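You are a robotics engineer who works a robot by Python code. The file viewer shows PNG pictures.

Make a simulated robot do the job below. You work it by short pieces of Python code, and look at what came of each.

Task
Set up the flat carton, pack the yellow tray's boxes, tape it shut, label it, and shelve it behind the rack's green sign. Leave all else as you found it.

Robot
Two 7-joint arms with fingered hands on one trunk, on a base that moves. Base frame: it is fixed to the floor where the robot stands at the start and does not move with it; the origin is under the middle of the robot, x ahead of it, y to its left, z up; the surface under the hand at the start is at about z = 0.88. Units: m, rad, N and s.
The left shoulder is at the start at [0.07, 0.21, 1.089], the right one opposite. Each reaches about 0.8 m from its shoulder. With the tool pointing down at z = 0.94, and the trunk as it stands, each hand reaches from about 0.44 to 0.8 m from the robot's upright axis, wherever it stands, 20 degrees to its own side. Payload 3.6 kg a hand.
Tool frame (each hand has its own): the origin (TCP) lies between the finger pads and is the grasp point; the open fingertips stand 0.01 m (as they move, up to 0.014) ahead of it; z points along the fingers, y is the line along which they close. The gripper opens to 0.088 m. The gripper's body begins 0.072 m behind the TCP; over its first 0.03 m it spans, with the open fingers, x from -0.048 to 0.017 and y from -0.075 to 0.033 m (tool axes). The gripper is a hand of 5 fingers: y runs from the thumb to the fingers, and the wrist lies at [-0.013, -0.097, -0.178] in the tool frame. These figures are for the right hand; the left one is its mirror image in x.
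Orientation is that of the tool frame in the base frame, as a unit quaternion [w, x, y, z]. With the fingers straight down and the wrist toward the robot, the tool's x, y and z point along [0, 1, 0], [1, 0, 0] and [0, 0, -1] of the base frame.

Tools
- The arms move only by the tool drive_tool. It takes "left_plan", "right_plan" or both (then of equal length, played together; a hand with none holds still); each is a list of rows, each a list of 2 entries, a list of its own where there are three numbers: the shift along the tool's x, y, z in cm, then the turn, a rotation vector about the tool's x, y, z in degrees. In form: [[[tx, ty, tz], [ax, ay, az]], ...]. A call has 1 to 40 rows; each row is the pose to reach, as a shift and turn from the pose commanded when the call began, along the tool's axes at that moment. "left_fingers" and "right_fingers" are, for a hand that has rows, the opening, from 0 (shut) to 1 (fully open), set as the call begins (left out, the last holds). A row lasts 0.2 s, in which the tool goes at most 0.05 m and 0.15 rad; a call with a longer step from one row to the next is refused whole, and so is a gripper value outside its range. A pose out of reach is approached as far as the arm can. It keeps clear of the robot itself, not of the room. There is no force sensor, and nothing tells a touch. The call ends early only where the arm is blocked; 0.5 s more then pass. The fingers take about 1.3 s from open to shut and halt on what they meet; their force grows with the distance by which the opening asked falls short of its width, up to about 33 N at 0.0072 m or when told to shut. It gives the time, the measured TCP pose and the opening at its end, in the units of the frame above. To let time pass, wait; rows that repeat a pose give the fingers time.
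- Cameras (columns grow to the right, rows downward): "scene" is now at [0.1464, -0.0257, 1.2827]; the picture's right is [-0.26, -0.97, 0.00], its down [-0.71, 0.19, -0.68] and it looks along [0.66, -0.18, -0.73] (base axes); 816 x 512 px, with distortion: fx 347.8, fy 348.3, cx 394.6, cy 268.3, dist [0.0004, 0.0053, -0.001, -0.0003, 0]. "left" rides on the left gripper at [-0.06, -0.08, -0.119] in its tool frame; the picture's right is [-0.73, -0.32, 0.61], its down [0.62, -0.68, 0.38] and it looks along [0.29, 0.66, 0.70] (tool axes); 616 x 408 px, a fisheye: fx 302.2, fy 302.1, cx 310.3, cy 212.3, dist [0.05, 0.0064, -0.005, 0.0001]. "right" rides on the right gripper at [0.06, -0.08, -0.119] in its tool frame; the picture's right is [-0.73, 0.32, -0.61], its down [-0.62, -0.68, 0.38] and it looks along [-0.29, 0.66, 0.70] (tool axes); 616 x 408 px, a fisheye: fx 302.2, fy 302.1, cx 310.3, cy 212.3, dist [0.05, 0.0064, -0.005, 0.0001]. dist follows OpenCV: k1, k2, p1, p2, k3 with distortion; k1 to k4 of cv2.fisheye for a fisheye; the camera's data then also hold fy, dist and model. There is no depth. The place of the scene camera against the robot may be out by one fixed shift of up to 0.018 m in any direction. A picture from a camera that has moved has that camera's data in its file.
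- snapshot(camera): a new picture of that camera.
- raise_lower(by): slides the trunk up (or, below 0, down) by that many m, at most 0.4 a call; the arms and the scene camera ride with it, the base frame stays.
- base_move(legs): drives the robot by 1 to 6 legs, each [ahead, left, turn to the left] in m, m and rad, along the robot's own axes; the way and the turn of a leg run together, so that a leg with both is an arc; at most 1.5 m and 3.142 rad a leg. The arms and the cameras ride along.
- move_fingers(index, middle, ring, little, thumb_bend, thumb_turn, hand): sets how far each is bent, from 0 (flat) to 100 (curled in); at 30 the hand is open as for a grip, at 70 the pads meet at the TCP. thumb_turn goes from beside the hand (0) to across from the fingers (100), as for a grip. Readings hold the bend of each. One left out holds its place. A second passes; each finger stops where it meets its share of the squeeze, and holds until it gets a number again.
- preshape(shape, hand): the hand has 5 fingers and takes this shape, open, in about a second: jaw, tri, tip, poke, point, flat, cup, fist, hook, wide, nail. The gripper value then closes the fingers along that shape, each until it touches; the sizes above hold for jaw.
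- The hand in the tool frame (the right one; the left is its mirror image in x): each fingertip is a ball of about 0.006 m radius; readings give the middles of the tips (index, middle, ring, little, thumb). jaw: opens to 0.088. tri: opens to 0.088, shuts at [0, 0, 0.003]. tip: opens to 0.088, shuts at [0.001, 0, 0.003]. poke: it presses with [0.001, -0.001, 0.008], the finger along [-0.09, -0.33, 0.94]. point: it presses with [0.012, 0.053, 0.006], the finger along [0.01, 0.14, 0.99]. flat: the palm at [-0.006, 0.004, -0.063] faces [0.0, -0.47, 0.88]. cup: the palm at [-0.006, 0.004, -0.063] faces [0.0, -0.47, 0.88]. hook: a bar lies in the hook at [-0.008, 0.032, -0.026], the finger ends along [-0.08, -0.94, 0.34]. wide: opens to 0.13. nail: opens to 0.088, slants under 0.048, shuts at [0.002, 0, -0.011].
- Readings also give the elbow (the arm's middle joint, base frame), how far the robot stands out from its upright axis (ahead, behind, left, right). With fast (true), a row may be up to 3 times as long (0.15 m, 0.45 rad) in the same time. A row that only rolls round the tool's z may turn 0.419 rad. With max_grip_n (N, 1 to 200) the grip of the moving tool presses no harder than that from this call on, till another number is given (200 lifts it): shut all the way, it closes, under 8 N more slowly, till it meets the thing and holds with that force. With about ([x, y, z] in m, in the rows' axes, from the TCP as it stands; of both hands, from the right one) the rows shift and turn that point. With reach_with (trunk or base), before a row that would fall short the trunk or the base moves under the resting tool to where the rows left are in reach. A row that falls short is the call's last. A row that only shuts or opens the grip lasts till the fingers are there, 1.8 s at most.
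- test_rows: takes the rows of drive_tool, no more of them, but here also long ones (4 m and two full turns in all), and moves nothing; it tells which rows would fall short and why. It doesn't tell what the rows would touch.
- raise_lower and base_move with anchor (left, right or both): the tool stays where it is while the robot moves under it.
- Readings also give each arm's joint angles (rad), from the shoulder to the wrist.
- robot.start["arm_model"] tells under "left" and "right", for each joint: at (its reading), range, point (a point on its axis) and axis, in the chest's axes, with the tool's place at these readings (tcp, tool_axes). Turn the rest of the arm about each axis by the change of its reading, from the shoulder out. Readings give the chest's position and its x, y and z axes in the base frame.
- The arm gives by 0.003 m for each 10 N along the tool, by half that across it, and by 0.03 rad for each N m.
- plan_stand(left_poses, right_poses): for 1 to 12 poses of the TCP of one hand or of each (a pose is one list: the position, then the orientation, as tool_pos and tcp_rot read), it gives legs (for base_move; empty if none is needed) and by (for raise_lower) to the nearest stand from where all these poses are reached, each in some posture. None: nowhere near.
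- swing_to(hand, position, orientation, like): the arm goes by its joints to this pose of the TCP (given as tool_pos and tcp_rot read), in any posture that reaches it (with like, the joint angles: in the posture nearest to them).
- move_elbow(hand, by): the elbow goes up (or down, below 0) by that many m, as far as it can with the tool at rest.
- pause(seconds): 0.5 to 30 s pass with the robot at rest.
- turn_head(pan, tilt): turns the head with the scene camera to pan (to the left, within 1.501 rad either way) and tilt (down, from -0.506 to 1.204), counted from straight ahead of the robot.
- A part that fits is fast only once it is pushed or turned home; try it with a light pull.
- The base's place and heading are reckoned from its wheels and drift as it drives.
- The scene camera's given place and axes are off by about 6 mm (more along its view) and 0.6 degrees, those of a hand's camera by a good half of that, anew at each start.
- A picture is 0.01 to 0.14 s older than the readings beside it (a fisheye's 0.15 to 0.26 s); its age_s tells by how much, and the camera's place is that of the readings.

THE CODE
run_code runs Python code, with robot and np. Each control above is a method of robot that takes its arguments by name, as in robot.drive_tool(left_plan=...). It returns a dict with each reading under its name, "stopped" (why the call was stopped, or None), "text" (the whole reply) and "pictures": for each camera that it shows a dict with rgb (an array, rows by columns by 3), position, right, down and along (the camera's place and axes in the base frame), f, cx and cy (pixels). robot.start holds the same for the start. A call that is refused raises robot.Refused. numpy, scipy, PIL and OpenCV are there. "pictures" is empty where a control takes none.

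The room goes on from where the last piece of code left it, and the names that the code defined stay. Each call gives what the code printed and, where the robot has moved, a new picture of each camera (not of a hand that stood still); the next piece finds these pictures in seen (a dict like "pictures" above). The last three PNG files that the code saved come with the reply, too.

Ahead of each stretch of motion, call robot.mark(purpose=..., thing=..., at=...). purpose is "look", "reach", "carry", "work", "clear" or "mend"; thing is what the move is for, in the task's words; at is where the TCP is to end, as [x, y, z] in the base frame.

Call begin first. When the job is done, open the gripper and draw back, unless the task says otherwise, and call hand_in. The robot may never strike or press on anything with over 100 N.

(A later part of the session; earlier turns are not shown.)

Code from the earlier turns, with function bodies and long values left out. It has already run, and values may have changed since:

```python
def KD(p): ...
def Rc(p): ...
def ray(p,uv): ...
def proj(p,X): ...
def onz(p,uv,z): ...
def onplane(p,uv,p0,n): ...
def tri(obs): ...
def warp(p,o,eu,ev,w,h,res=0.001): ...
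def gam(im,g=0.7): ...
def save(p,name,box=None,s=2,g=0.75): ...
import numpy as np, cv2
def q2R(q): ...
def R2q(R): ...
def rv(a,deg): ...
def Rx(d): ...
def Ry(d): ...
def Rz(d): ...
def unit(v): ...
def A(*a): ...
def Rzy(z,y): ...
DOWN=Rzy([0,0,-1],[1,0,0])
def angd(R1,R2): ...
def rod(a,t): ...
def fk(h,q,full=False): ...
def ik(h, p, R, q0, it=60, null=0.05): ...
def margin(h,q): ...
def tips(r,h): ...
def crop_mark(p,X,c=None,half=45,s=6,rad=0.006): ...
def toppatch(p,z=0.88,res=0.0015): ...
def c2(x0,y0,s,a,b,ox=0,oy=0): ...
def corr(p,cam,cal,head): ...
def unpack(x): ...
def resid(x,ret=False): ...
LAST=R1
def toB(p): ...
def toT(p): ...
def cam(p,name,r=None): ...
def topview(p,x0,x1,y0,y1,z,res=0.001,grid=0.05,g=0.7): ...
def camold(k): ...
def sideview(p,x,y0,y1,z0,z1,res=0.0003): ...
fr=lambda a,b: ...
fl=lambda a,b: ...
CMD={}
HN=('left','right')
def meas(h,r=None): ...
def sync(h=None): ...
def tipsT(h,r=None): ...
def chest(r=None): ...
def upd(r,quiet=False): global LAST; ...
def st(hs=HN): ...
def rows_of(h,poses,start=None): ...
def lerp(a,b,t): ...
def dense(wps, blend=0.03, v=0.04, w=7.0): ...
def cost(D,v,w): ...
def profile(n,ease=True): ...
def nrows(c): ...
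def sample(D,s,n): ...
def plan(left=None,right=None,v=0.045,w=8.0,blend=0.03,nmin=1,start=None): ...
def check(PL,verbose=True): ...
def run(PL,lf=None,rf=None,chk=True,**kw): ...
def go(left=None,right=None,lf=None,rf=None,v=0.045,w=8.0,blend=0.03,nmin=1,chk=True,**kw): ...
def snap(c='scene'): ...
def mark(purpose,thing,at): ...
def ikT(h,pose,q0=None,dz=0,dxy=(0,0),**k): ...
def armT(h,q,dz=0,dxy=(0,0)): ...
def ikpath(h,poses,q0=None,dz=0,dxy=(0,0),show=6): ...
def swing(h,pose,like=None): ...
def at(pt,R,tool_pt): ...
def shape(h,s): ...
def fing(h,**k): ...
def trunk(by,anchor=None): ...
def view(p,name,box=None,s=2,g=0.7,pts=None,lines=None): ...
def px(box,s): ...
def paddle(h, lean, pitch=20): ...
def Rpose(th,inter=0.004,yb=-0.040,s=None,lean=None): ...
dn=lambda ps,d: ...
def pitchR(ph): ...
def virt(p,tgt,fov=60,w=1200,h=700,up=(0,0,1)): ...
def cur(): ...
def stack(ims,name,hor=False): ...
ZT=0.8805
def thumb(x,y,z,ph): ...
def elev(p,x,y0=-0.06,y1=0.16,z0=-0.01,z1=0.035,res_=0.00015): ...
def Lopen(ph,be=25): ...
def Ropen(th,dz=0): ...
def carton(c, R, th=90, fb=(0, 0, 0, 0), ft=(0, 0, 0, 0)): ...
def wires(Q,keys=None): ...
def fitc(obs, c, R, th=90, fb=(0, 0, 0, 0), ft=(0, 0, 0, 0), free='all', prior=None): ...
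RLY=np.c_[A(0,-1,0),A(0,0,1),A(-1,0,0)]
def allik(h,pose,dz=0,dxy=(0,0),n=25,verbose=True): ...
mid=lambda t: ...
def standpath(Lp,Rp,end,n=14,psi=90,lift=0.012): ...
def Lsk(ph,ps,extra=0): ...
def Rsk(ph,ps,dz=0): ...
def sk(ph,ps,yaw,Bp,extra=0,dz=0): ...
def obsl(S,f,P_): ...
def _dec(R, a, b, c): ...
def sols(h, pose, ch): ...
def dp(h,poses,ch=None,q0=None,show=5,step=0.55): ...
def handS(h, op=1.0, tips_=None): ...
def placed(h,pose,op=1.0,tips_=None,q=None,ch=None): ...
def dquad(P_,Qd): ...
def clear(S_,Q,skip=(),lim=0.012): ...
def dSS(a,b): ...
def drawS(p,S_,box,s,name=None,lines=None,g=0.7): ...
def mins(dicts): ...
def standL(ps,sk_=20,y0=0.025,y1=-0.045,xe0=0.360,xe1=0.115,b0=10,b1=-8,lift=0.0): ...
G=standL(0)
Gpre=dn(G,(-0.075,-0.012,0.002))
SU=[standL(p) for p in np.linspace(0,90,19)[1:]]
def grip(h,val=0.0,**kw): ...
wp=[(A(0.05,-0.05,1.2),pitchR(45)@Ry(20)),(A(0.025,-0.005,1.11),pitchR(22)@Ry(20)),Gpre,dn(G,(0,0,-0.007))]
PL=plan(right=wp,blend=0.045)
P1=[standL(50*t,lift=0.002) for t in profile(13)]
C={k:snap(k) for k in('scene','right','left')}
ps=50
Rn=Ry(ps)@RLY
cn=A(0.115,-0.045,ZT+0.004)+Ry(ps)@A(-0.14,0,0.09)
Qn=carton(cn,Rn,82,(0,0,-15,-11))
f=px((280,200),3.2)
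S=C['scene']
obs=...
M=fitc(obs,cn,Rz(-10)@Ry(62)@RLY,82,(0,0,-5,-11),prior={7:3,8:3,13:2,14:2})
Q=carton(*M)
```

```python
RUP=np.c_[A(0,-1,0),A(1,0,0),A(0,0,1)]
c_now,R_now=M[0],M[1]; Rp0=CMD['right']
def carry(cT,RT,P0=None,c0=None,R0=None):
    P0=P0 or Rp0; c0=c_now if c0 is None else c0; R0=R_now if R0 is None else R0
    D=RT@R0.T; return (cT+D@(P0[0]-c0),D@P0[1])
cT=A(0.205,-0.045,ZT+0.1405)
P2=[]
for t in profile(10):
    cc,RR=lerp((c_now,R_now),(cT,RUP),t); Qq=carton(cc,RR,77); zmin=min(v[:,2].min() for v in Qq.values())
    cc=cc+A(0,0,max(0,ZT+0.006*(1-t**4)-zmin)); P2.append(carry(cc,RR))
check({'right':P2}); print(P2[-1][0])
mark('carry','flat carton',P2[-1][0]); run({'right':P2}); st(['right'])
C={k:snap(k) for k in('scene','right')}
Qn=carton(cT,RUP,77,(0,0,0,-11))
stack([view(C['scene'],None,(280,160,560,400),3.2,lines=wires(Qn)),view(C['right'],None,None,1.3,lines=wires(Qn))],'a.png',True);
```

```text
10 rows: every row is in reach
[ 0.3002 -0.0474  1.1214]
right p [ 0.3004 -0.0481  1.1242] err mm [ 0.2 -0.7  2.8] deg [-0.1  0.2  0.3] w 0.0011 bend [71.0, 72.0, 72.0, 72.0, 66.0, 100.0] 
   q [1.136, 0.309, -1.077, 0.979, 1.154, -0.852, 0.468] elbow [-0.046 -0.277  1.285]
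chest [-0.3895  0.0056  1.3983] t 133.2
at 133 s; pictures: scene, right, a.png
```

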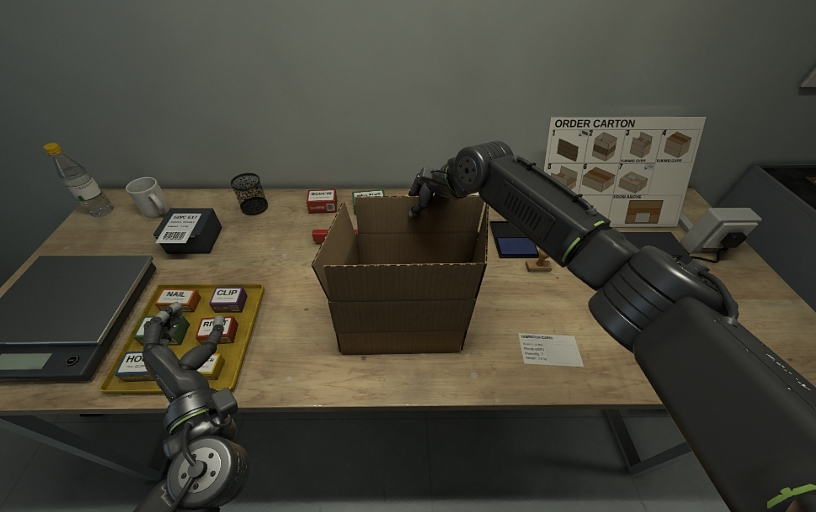

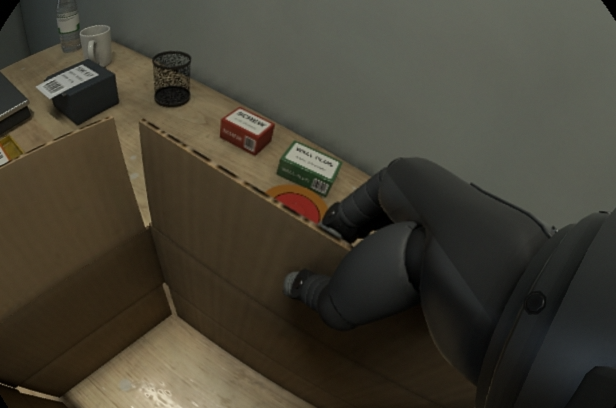

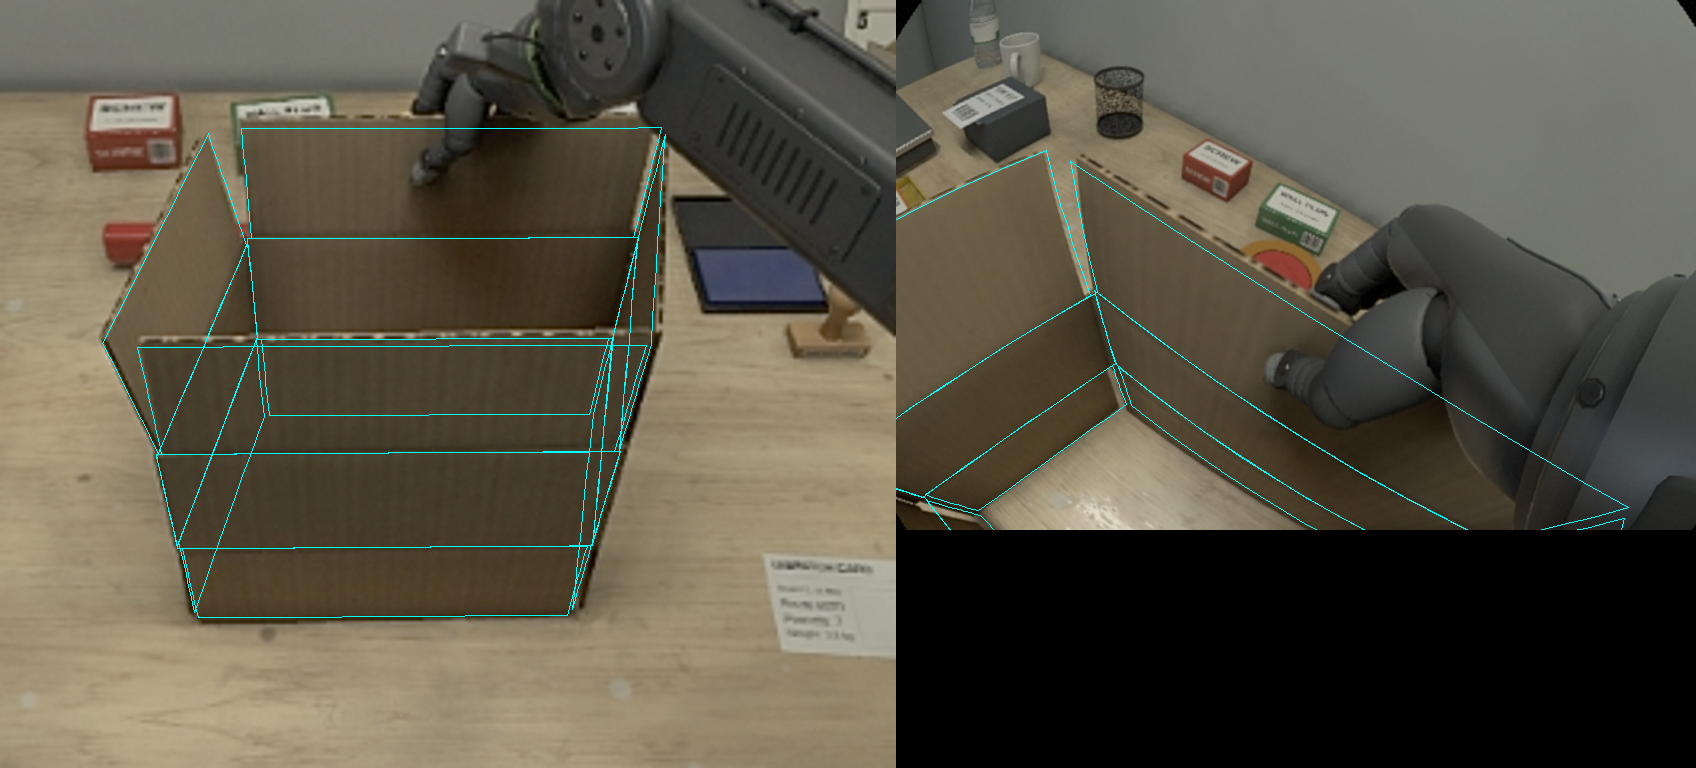

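```python
S=C['scene']
view(S,'a.png',(305,180,505,365),7,g=0.55);
```

```text
at 133 s; pictures: a.png
```

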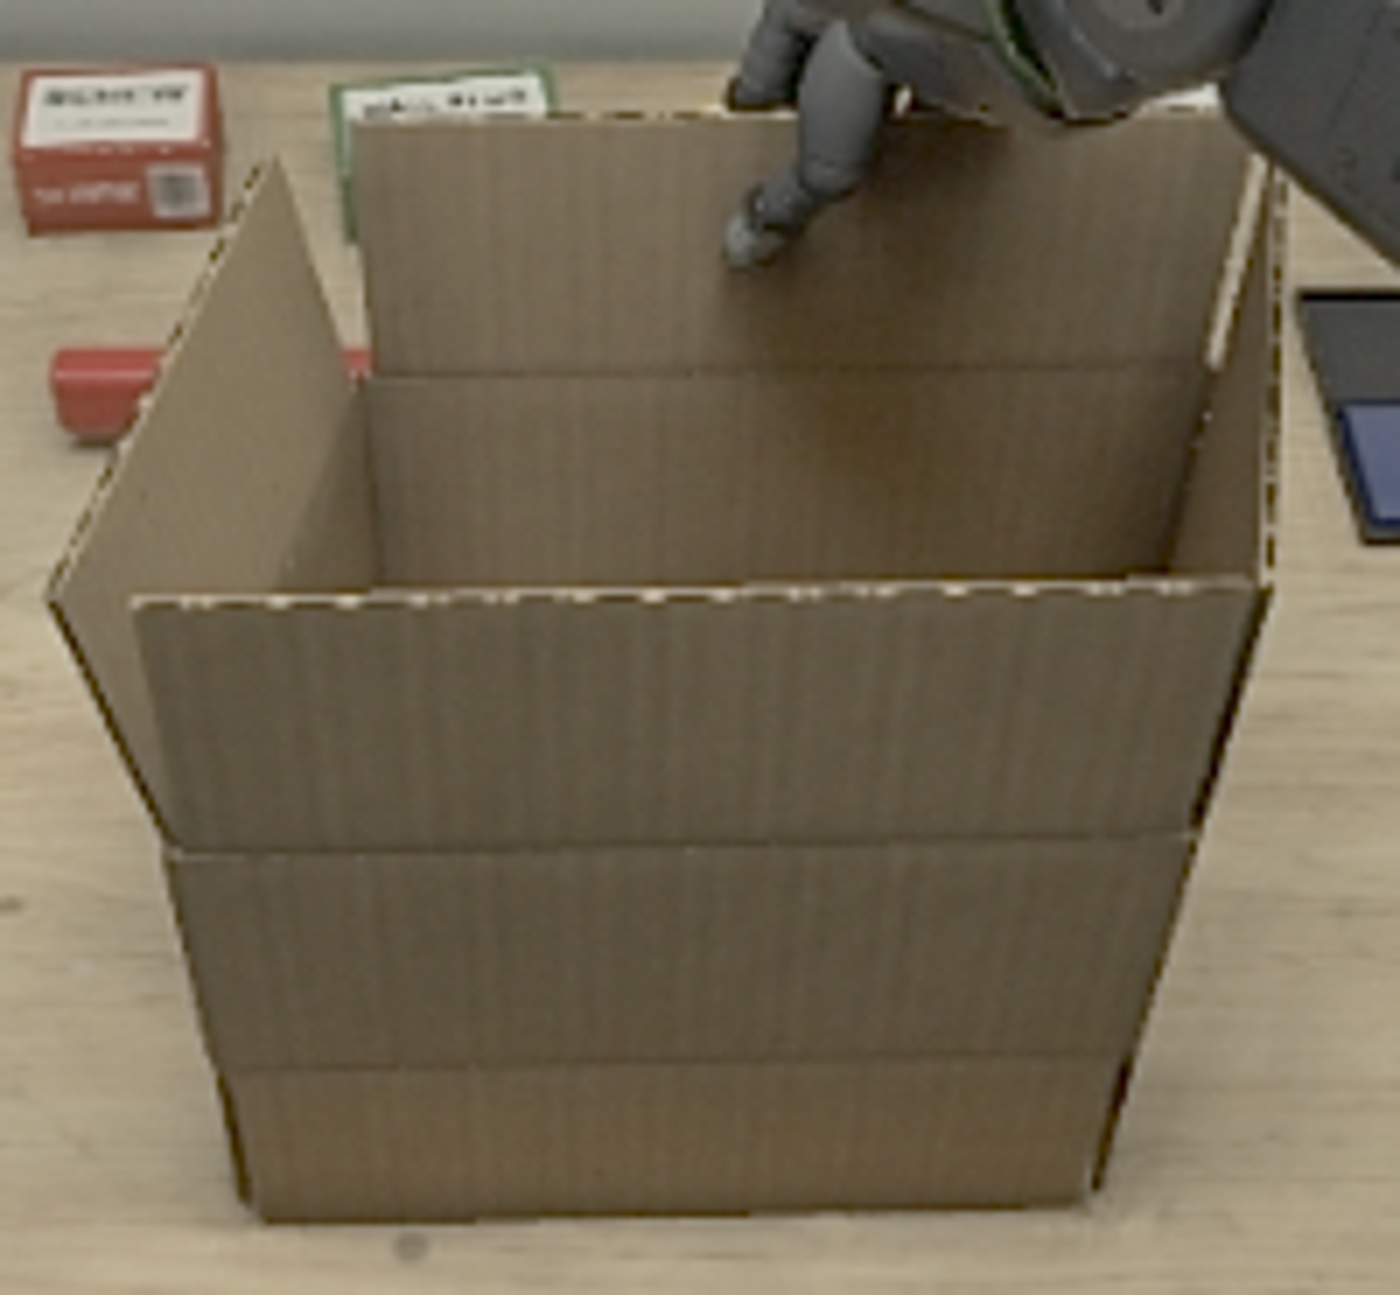

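```python
f=px((305,180),7)
obs=[(S,'b0',3,f(133,602)),(S,'b0',2,f(1248,584)),(S,'w0',3,f(166,856)),(S,'w0',2,f(1200,833)),(S,'w0',0,f(218,1075)),(S,'w0',1,f(1135,1055)),(S,'t0',3,f(255,1222)),(S,'t0',2,f(1085,1207)),
(S,'b2',2,f(352,121)),(S,'w2',2,f(364,377)),(S,'w2',3,f(1216,366)),(S,'b3',3,f(272,152)),(S,'b3',2,f(50,598)),(S,'b1',3,f(1268,590)),
(C['right'],'b2',2,(140,120)),(C['right'],'b3',3,(114,118)),(C['right'],'w2',2,(152,225)),(C['right'],'w2',1,(167,283)),(C['right'],'t2',2,(178,315))]
for hc in(0.100,0.104,0.107):
    Hc=hc; M=fitc(obs,cT,RUP,78,(0,0,-2,-11),prior={3:0.5,4:0.5,11:2,12:2,13:2,14:2}); print(hc,min(v[:,2].min() for v in carton(*M).values()))
```

```text
c [ 0.2039 -0.0466  1.023 ] rot [-0.2  0.9  0.8] th 76.8 fb [  2.  -1.  -3. -11.] ft [-0.  0.  0.  0.] res [ 0.1  0.2 -0.5 -0.   1.  -0.2 -1.1  0.2  0.4 -1.1 -0.5 -1.   1.5  0.3 -1.  -0.2  0.2  1.6  0.5  1.4  0.9  1.   1.1  0.4  0.6  1.3 -0.1  0.7  0.5
  0.3  0.1 -1.9 -1.5 -0.5  0.1  0.2  0.5  0.3]
0.1 0.8811707492505607
c [ 0.2048 -0.0463  1.0205] rot [-0.1  0.8  1. ] th 76.7 fb [  2.  -1.  -3. -11.] ft [0. 0. 0. 0.] res [ 0.4  0.3 -0.5 -0.1  1.1 -0.2 -1.2  0.   0.6 -0.1 -1.  -0.3  1.6  0.6 -1.7 -0.1  0.2  1.6  0.3  1.3  0.5  0.8  1.   0.3  0.8  1.4 -0.1  0.7  0.4
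  0.2  0.2 -2.1 -1.4 -1.1  0.5  1.1  0.7  0.5]
0.104 0.8771563066507206
c [ 0.2054 -0.0461  1.0186] rot [0.  0.7 1.2] th 76.7 fb [  2.  -1.  -3. -11.] ft [1. 0. 0. 0.] res [ 0.6  0.4 -0.5 -0.1  1.2 -0.2 -1.3 -0.1  0.8  0.6 -1.5  0.2  1.7  0.8 -2.2 -0.1  0.2  1.5  0.2  1.2  0.3  0.7  1.   0.3  1.   1.5 -0.1  0.6  0.4
  0.1  0.2 -2.3 -1.4 -1.5  0.9  1.7  0.8  0.6]
0.107 0.8739415690961222
at 133 s; pictures: none, as the robot has not moved
```

```python
Hc=0.10; M=fitc(obs,cT,RUP,78,(0,0,-2,-11),prior={3:0.5,4:0.5,11:2,12:2,13:2,14:2}); Q=carton(*M); print(np.round(Q['b3'],3),np.round(Q['b1'],3))
def foldpose(h,g,xh,yh,zh,r=0.065,yaw=70,tilt=None,op=1.0):
    s=-1 if h=='left' else 1   # inward direction along y
    a=np.radians(g); tip=A(xh,yh+s*(r*np.sin(a)-0.0075*np.cos(a)),zh+r*np.cos(a)+0.0075*np.sin(a))
    if tilt is None: tilt=np.interp(g,[0,60,135],[14,12,0])
    R=Rx(s*tilt)@Rz(s*yaw)@DOWN
    return at(tip,R,handS(h,op)[13,:3])
ZH=ZT+0.189
for yaw in(55,70,90):
    FP=[foldpose('left',g,0.192,np.interp(g,[0,70],[0.086,0.066]),ZH,yaw=yaw) for g in np.linspace(-25,135,17)]
    SR=placed('right',CMD['right'],0,q=LAST['right_joint angles'])
    q=dp('left',FP,show=3)
    print(mins([clear(placed('left',p),carton(M[0]+A(0,-0.02*min(1,max(g,0)/70),0),M[1],77+13*min(1,max(g,0)/70),(0,0,0,max(g,-11)))) for p,g in zip(FP,np.linspace(-25,135,17))]), min(dSS(placed('left',p,q=qq),SR) for p,qq in zip(FP,q)))
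```

```text
c [ 0.2039 -0.0466  1.023 ] rot [-0.2  0.9  0.8] th 76.8 fb [  2.  -1.  -3. -11.] ft [-0.  0.  0.  0.] res [ 0.1  0.2 -0.5 -0.   1.  -0.2 -1.1  0.2  0.4 -1.1 -0.5 -1.   1.5  0.3 -1.  -0.2  0.2  1.6  0.5  1.4  0.9  1.   1.1  0.4  0.6  1.3 -0.1  0.7  0.5
  0.3  0.1 -1.9 -1.5 -0.5  0.1  0.2  0.5  0.3]
[[0.288 0.065 1.068]
 [0.118 0.102 1.071]
 [0.123 0.12  1.159]
 [0.293 0.082 1.156]] [[ 0.122 -0.158  1.072]
 [ 0.292 -0.195  1.069]
 [ 0.293 -0.197  1.159]
 [ 0.123 -0.159  1.162]]
left min margin 0.3 max step 0.04 cost 0.1
   0 [ 0.64  0.7  -0.59  1.62  1.4  -1.11 -0.47] 0.31 [-0.15  0.4   1.22]
   8 [ 0.71  0.52 -0.74  1.63  1.15 -1.07 -0.25] 0.34 [-0.12  0.35  1.2 ]
   16 [ 0.67  0.4  -0.81  1.5   0.9  -1.11 -0.27] 0.31 [-0.12  0.31  1.18]
{('b3', 'index'): (-0.007, 1), ('b3', 'middle'): (-0.002, 2), ('b3', 'ring'): (-0.005, 16), ('b0', 'thumb'): (0.007, 12), ('b0', 'palm'): (0.008, 12), ('w3', 'thumb'): (0.007, 12), ('b3', 'thumb'): (0.008, 11), ('b0', 'wrist'): (0.007, 13), ('b3', 'little'): (-0.0, 16), ('w3', 'little'): (0.012, 16)} (0.093, 'ring', 'thumb')
left min margin 0.31 max step 0.04 cost 0.1
   0 [ 0.84  0.75 -0.83  1.43 -1.41  1.1   2.27] 0.31 [-0.13  0.41  1.25]
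   8 [ 0.89  0.57 -0.94  1.45 -1.62  1.02  2.5 ] 0.4 [-0.1   0.36  1.24]
   16 [ 0.84  0.45 -0.99  1.34 -1.89  1.05  2.52] 0.36 [-0.09  0.32  1.22]
{('b3', 'index'): (-0.007, 2), ('b3', 'middle'): (-0.002, 2), ('b3', 'ring'): (-0.003, 16), ('b3', 'little'): (0.004, 16)} (0.088, 'little', 'thumb')
left min margin 0.31 max step 0.04 cost 0.1
   0 [ 1.32  0.72 -1.57  1.1  -0.75  1.11  1.64] 0.31 [-0.08  0.39  1.34]
   8 [ 1.31  0.54 -1.57  1.14 -0.88  0.96  1.83] 0.46 [-0.05  0.35  1.33]
   16 [ 1.22  0.4  -1.57  1.01 -1.15  0.96  1.93] 0.45 [-0.04  0.31  1.3 ]
{('b3', 'index'): (-0.003, 2), ('b3', 'middle'): (-0.003, 2), ('b3', 'ring'): (0.0, 16), ('b3', 'little'): (0.01, 2)} (0.079, 'little', 'thumb')
at 133 s; pictures: none, as the robot has not moved
```

```python
def swingcheck(h,q1,Q,op=1.0,other=None,n=11,lim=0.03):
    q0=np.array(LAST[h+'_joint angles']); c,Rch=chest(); out=[]
    for t in np.linspace(0,1,n):
        qq=q0+(np.array(q1)-q0)*t; p,R=fk(h,qq); ps=(c+Rch@p,Rch@R); SS_=placed(h,ps,op,q=qq)
        d=clear(SS_,Q,lim=lim); print(np.round(ps[0],3),min(d.items(),key=lambda x:x[1]) if d else '',dSS(SS_,other) if other is not None else '','zmin',round((SS_[:,2]-SS_[:,3]).min(),3))
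Fpre=foldpose('left',-40,0.192,0.10,ZH+0.01,yaw=68)
q1=ikT('left',Fpre,[0.8,0.75,-0.8,1.45,1.7,-1.1,-0.85])[0]; print(q1)
swingcheck('left',q1,Q,1.0,SR)
wp=[(A(0.08,0.24,1.17),pitchR(50)),(A(0.16,0.22,1.16),Rz(-35)@pitchR(85)),Fpre]
PL=plan(left=wp,blend=0.06); check({'left':PL['left']+FP}); dp('left',PL['left'],q0=LAST['left_joint angles'],show=6);
```

```text
[ 0.8972  0.8449 -0.9469  1.4231  1.8516 -1.0356 -0.9049]
[0.022 0.268 1.164]  (0.331, 'thumb', 'camera') zmin 1.076
[0.058 0.254 1.105]  (0.319, 'camera', 'camera') zmin 1.069
[0.083 0.236 1.052]  (0.293, 'camera', 'camera') zmin 1.026
[0.096 0.218 1.011]  (0.28, 'camera', 'camera') zmin 0.988
[0.102 0.203 0.983]  (0.276, 'camera', 'camera') zmin 0.967
[0.104 0.194 0.971]  (0.277, 'camera', 'camera') zmin 0.961
[0.107 0.189 0.973]  (0.276, 'index', 'thumb') zmin 0.959
[0.113 0.187 0.989]  (0.258, 'index', 'thumb') zmin 0.973
[0.124 0.187 1.019]  (0.237, 'middle', 'thumb') zmin 1.004
[0.141 0.188 1.062]  (0.216, 'middle', 'thumb') zmin 1.052
[0.165 0.19  1.117]  (0.206, 'ring', 'index') zmin 1.098
39 rows: every row is in reach
left min margin 0.09 max step 0.27 cost 6.1
   0 [-0.44  0.51 -0.36  2.26 -1.42 -1.07  2.72] 0.25 [-0.41  0.36  1.14]
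   4 [-0.36  0.81 -0.39  2.35 -1.11 -1.02  2.24] 0.17 [-0.37  0.43  1.18]
   8 [-0.24  0.93 -0.33  2.42 -0.6  -0.92  1.52] 0.1 [-0.34  0.46  1.21]
   13 [ 0.23  0.94 -0.34  2.2   0.57 -0.96  0.46] 0.31 [-0.25  0.46  1.22]
   17 [ 0.66  0.84 -0.58  1.75  1.25 -1.12 -0.24] 0.3 [-0.17  0.43  1.24]
   21 [ 0.76  0.76 -0.7   1.42  1.69 -1.17 -0.88] 0.25 [-0.14  0.41  1.24]
at 133 s; pictures: scene
```

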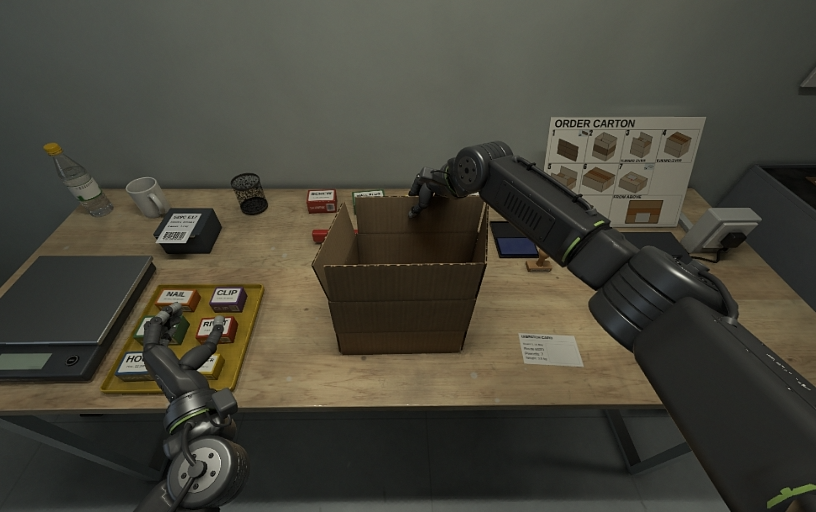

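```python
print(mins([clear(placed('left',p),Q) for p in PL['left']]))
F1=[foldpose('left',g,0.192,np.interp(g,[0,70],[0.086,0.068]),ZH,yaw=70) for g in (-15,0,15,30,45,60,72,82)]
mark('reach','flat carton',Fpre[0]); run(plan(left=wp,right=[dn(CMD['right'],(0,0,0.0012))],blend=0.06),lf=1.0)
mark('work','flat carton',F1[-1][0]); go(left=F1,v=0.018,w=5,blend=0); st()
C={k:snap(k) for k in('scene','right','left')}
view(C['scene'],'a.png',(270,160,530,375),5,g=0.6);
```

```text
{}
left p [0.1664 0.048  1.0823] err mm [-0.  -0.5 -0.2] deg [-0.1 -0.3  0.1] w 0.0855 bend [31.0, 30.0, 30.0, 33.0, 30.0, 97.0] 
   q [0.904, 0.541, -1.023, 1.452, 1.438, -0.976, -0.585] elbow [-0.091  0.352  1.242]
right p [ 0.3011 -0.0474  1.1253] err mm [ 0.9 -0.   2.7] deg [-0.   0.1  0.2] w 0.0002 bend [71.0, 72.0, 72.0, 72.0, 66.0, 100.0] 
   q [1.134, 0.316, -1.079, 0.997, 1.147, -0.855, 0.482] elbow [-0.044 -0.28   1.285]
chest [-0.3871  0.0055  1.3987] t 141.5
at 142 s; pictures: scene, left, a.png
```

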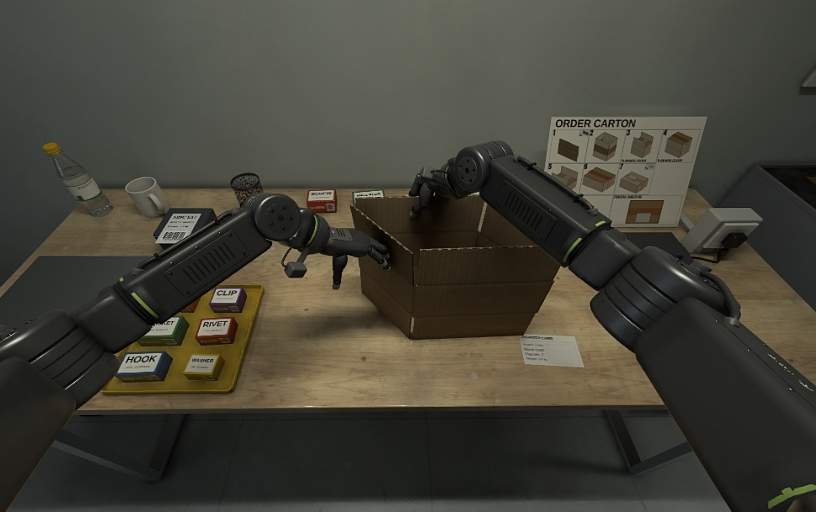

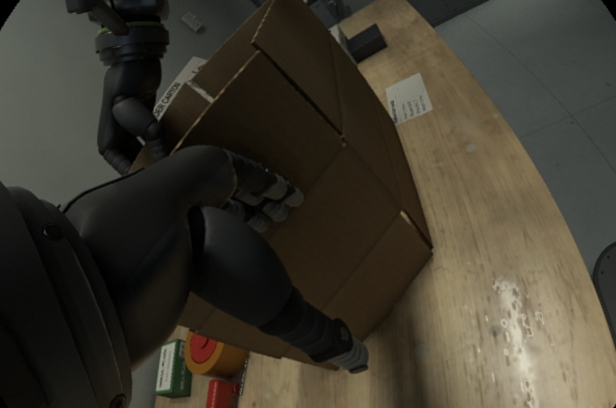

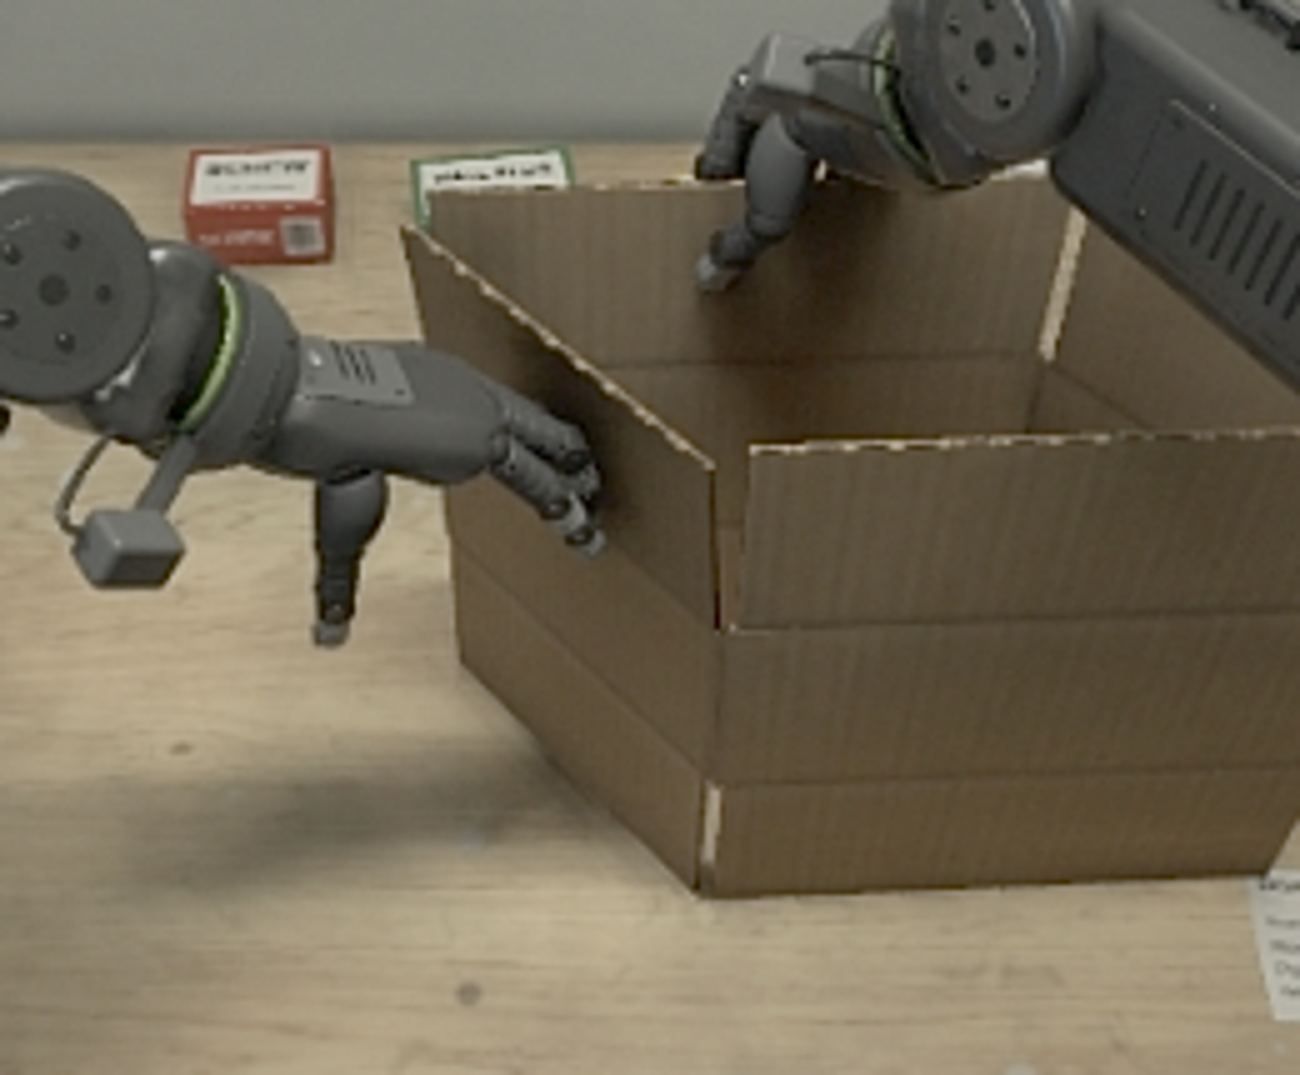

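```python
Lw=foldpose('left',-12,0.195,0.098,ZH,yaw=75,r=0.07)
mark('mend','flat carton',Lw[0]); go(left=[dn(CMD['left'],(0,0.07,0.02)),Lw],v=0.03,blend=0.02)
S=snap()
mark('clear','flat carton',CMD['right'][0]+A(0,0,0.08))
a=CMD['right']; run({'right':[dn(a,(-0.001,0,0.002)),dn(a,(-0.003,0,0.003)),dn(a,(-0.004,0,0.01))]},rf=0.6)
Rw=foldpose('right',-12,0.205,-0.205,ZH,yaw=75,r=0.07)
wp=[dn(a,(-0.01,0,0.075)),(A(0.22,-0.2,1.21),lerp(a,Rw,0.7)[1]),dn(Rw,(0,-0.025,0.04))]
PL=plan(right=wp,blend=0.035); check(PL)
Qn=carton(M[0],M[1],80); print(mins([clear(placed('right',p,0.6+0.4*min(1,k/4)),Qn) for k,p in enumerate(PL['right'])]))
mark('reach','flat carton',Rw[0]); run(PL,rf=1.0); st()
C={k:snap(k) for k in('scene','right','left')}
view(C['scene'],'a.png',(290,170,520,375),6,g=0.6);
```

```text
11 rows: every row is in reach
{}
left p [0.173  0.1649 1.1295] err mm [-0.4 -0.3  1.3] deg [0.3 0.  0.2] w 0.0854 bend [31.0, 30.0, 30.0, 33.0, 30.0, 97.0] 
   q [0.895, 0.75, -0.853, 1.395, 1.789, -1.157, -0.953] elbow [-0.116  0.405  1.263]
right p [ 0.1832 -0.2995  1.1693] err mm [-0.2 -2.3  1.1] deg [-0.  -0.1 -0. ] w 0.0811 bend [30.0, 30.0, 30.0, 32.0, 34.0, 98.0] 
   q [1.131, 0.89, -1.03, 1.061, 2.1, -1.368, -1.288] elbow [-0.127 -0.43   1.321]
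chest [-0.3848  0.0052  1.398 ] t 148.1
at 149 s; pictures: scene, right, left, a.png
```

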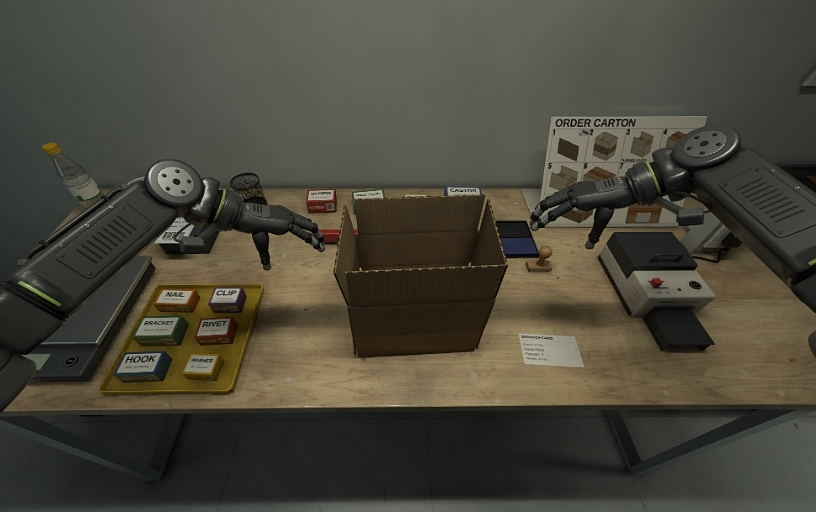

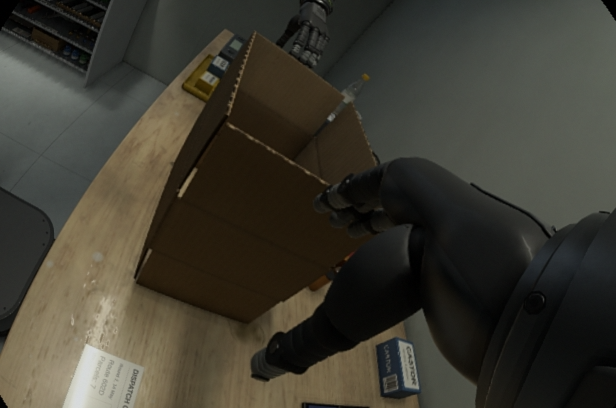

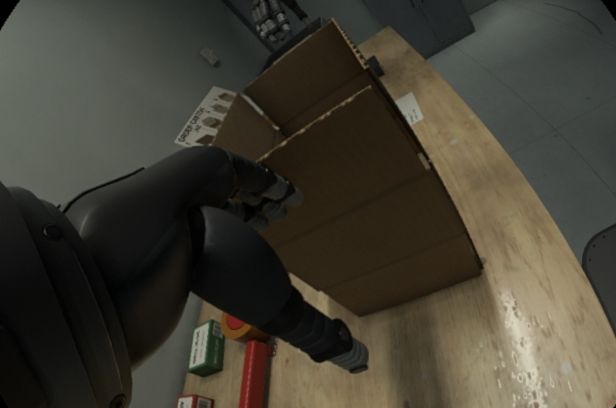

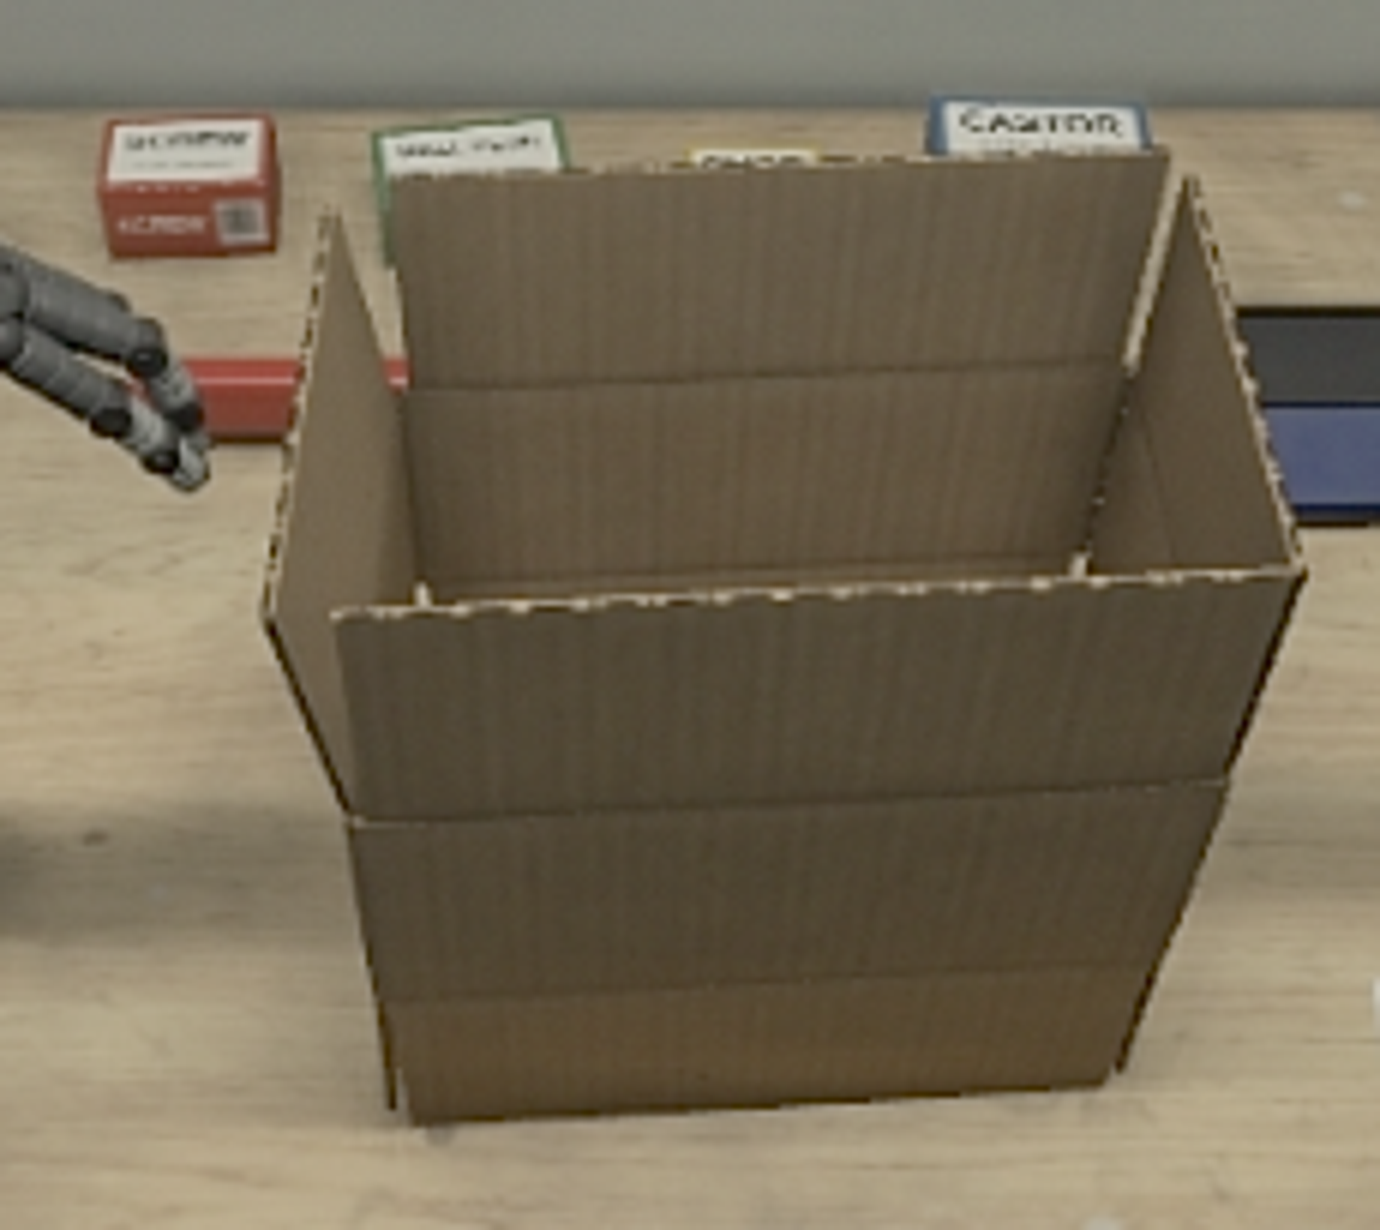

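```python
f=px((290,170),6); S=C['scene']
obs=[(S,'b0',3,f(333,615)),(S,'b0',2,f(1288,571)),(S,'w0',3,f(349,823)),(S,'w0',2,f(1230,779)),(S,'w0',0,f(381,1003)),(S,'t0',3,f(405,1126)),(S,'t0',2,f(1104,1083)),
(S,'b2',2,f(391,181)),(S,'b2',3,f(1170,152)),(S,'w2',2,f(405,391)),(S,'w2',3,f(1129,361)),(S,'b3',3,f(330,207)),(S,'b3',2,f(267,617)),(S,'b1',3,f(1303,572)),(S,'b1',2,f(1190,175)),
(C['right'],'b0',3,(254,33)),(C['right'],'t0',2,(134,279)),(C['right'],'t1',2,(249,323)),(C['left'],'b3',2,(370,87)),(C['left'],'t3',2,(481,273)),(C['left'],'t3',3,(359,316)),(C['left'],'b0',2,(333,19))]
M=fitc(obs,cT,RUP,88,(0,0,-2,-11),prior={3:0.5,4:0.5,11:2,12:2,13:2,14:2}); Q=carton(*M); print(np.round(Q['b3'],3),np.round(Q['b1'],3))
```

```text
c [ 0.2031 -0.0639  1.0217] rot [-0.  -0.1  3.3] th 85.6 fb [  1.  -1.  -4. -10.] ft [ 0. -1.  0. -3.] res [-0.2  1.3 -0.2  0.7  0.6  0.5 -0.8 -0.1  0.1 -0.3  0.9  0.3 -0.2  0.3 -0.4  0.1  0.2 -0.2 -0.7  1.7  0.7  1.2 -0.4  0.6 -1.   2.  -0.2  0.9  0.2
  0.1 -0.8 -0.8  0.4 -0.  -1.4 -0.3 -1.7 -0.5 -1.1 -0.1 -1.5 -0.4 -2.5  0.6]
[[0.282 0.064 1.069]
 [0.108 0.067 1.068]
 [0.109 0.084 1.157]
 [0.283 0.081 1.157]] [[ 0.124 -0.192  1.069]
 [ 0.298 -0.195  1.069]
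 [ 0.297 -0.197  1.159]
 [ 0.123 -0.194  1.159]]
at 149 s; pictures: none, as the robot has not moved
```

```python
ZH=ZT+0.188
def FL(g): return foldpose('left',g,0.203,0.066,ZH,r=0.067,yaw=77)
def FRr(g): return foldpose('right',g,0.219,-0.194,ZH,r=0.067,yaw=83)
PL=plan(left=[FL(-16)],right=[dn(FRr(-10),(0,-0.012,0.01)),FRr(-8)],blend=0.01)
gs=[-16+101*t for t in profile(10)]
PL2={'left':[FL(g) for g in gs],'right':[FRr(max(g,-6)) for g in gs]}
check({h:PL[h]+PL2[h] for h in HN})
mark('reach','flat carton',FRr(-8)[0]); run(PL)
mark('work','flat carton',PL2['right'][-1][0]); run(PL2); st()
C={k:snap(k) for k in('scene',)}
view(C['scene'],'a.png',(290,170,530,375),5.5,g=0.6);
```

```text
12 rows: every row is in reach
left p [0.1838 0.0467 1.0802] err mm [0.8 0.1 1.9] deg [-0.6 -0.5  0.4] w 0.0858 bend [31.0, 28.0, 30.0, 32.0, 30.0, 97.0] 
   q [0.956, 0.476, -1.031, 1.29, 1.559, -1.03, -0.815] elbow [-0.077  0.328  1.247]
right p [ 0.2035 -0.1779  1.08  ] err mm [-0.4 -1.5  2. ] deg [ 0.5 -0.2  0. ] w 0.0823 bend [31.0, 27.0, 30.0, 32.0, 34.0, 97.0] 
   q [1.155, 0.625, -1.292, 0.991, 2.059, -1.15, -1.353] elbow [-0.078 -0.366  1.298]
chest [-0.3873  0.0046  1.397 ] t 156.4
at 156 s; pictures: scene, right, left, a.png
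```

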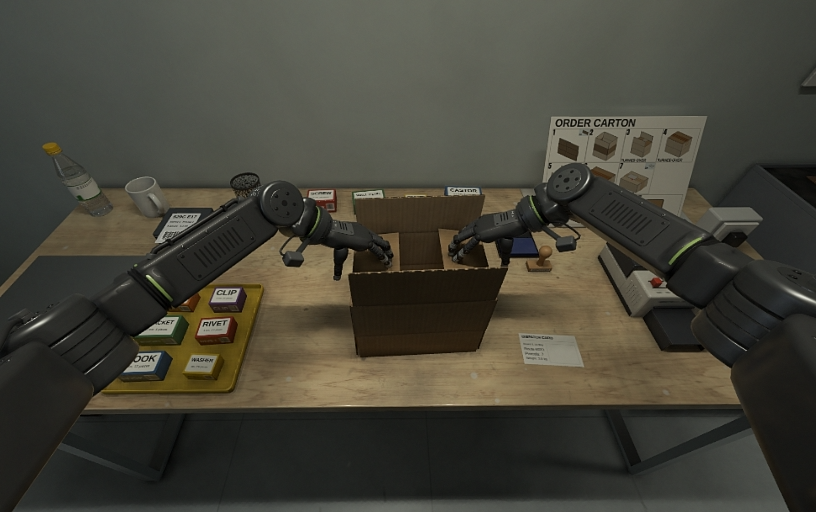

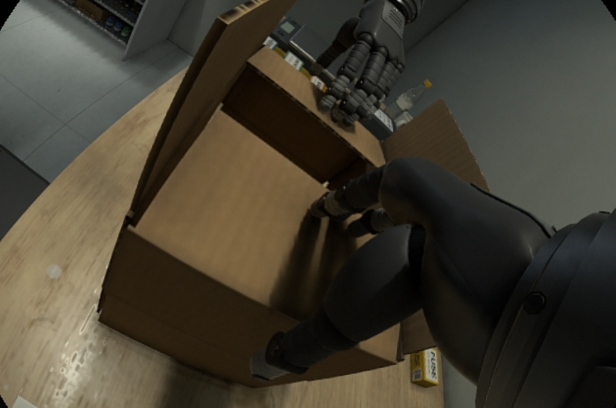

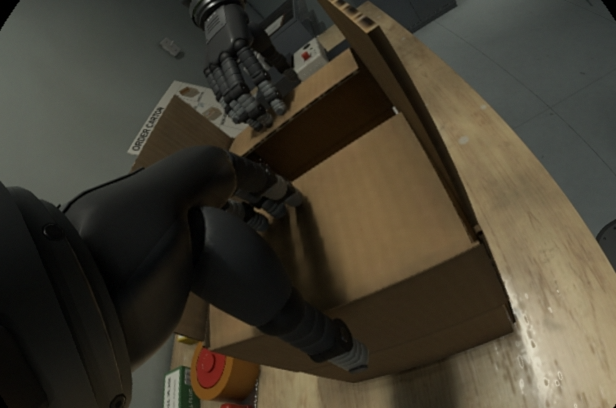

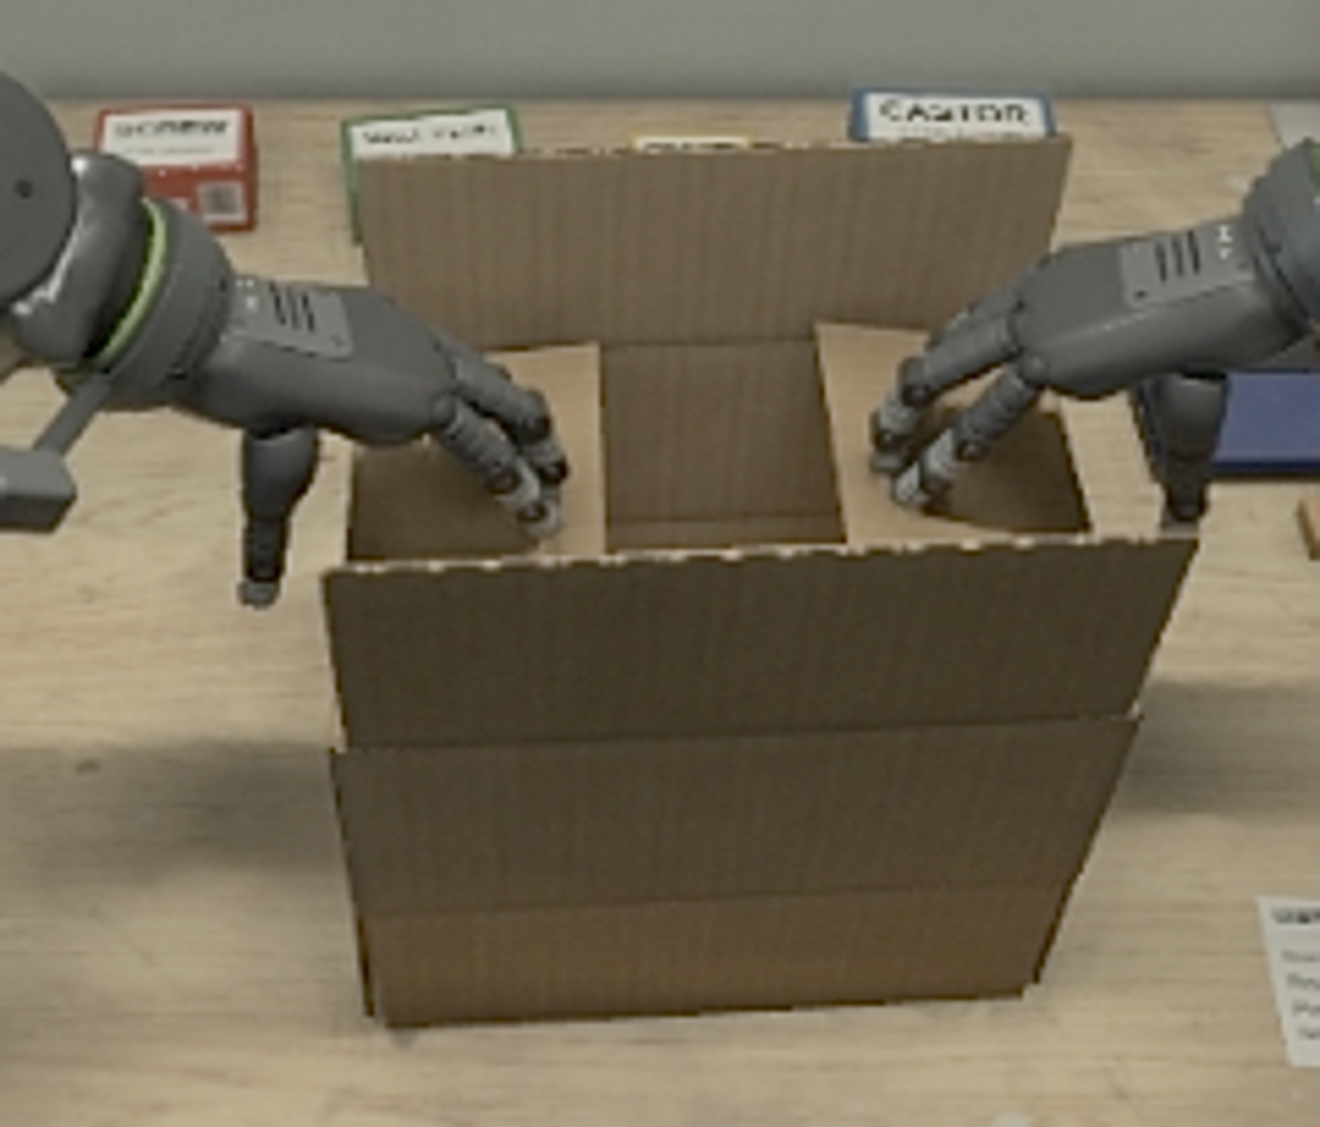

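```python
mark('work','flat carton',FRr(130)[0])
def step(g0,g1,n): 
    gs=[g0+(g1-g0)*t for t in profile(n)]; run({'left':[FL(g) for g in gs],'right':[FRr(g) for g in gs]})
step(85,104,3); st()
e=max((meas(h)[0]-CMD[h][0])[2] for h in HN)
if e<0.0042:
    step(104,128,4); st()
C={k:snap(k) for k in('scene',)}
view(C['scene'],'a.png',(290,170,530,375),4.5,g=0.6);
```

```text
left p [0.1839 0.0455 1.0596] err mm [ 1.  -0.5  1.1] deg [-0.  -0.4  0. ] w 0.0852 bend [31.0, 29.0, 30.0, 32.0, 30.0, 97.0] 
   q [0.96, 0.447, -1.068, 1.25, 1.506, -1.031, -0.812] elbow [-0.072  0.321  1.245]
right p [ 0.2024 -0.175   1.0587] err mm [-1.5  0.8  0.3] deg [ 0.  -0.1  0.4] w 0.0816 bend [30.0, 30.0, 30.0, 32.0, 34.0, 97.0] 
   q [1.162, 0.599, -1.353, 0.969, 2.033, -1.114, -1.354] elbow [-0.076 -0.356  1.294]
chest [-0.3863  0.0042  1.3976] t 157.8
left p [0.183  0.0557 1.0367] err mm [0.  0.4 1.5] deg [-0.1 -0.2 -0.1] w 0.0847 bend [31.0, 31.0, 30.0, 32.0, 30.0, 97.0] 
   q [0.953, 0.433, -1.098, 1.208, 1.463, -1.031, -0.824] elbow [-0.075  0.318  1.243]
right p [ 0.204  -0.1863  1.0364] err mm [ 0.  -1.1  1.2] deg [ 0.2 -0.   0.2] w 0.0811 bend [30.0, 31.0, 30.0, 32.0, 34.0, 97.0] 
   q [1.148, 0.574, -1.375, 0.923, 1.986, -1.101, -1.365] elbow [-0.073 -0.352  1.292]
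chest [-0.3859  0.0039  1.3976] t 159.7
at 160 s; pictures: scene, right, left, a.png
```

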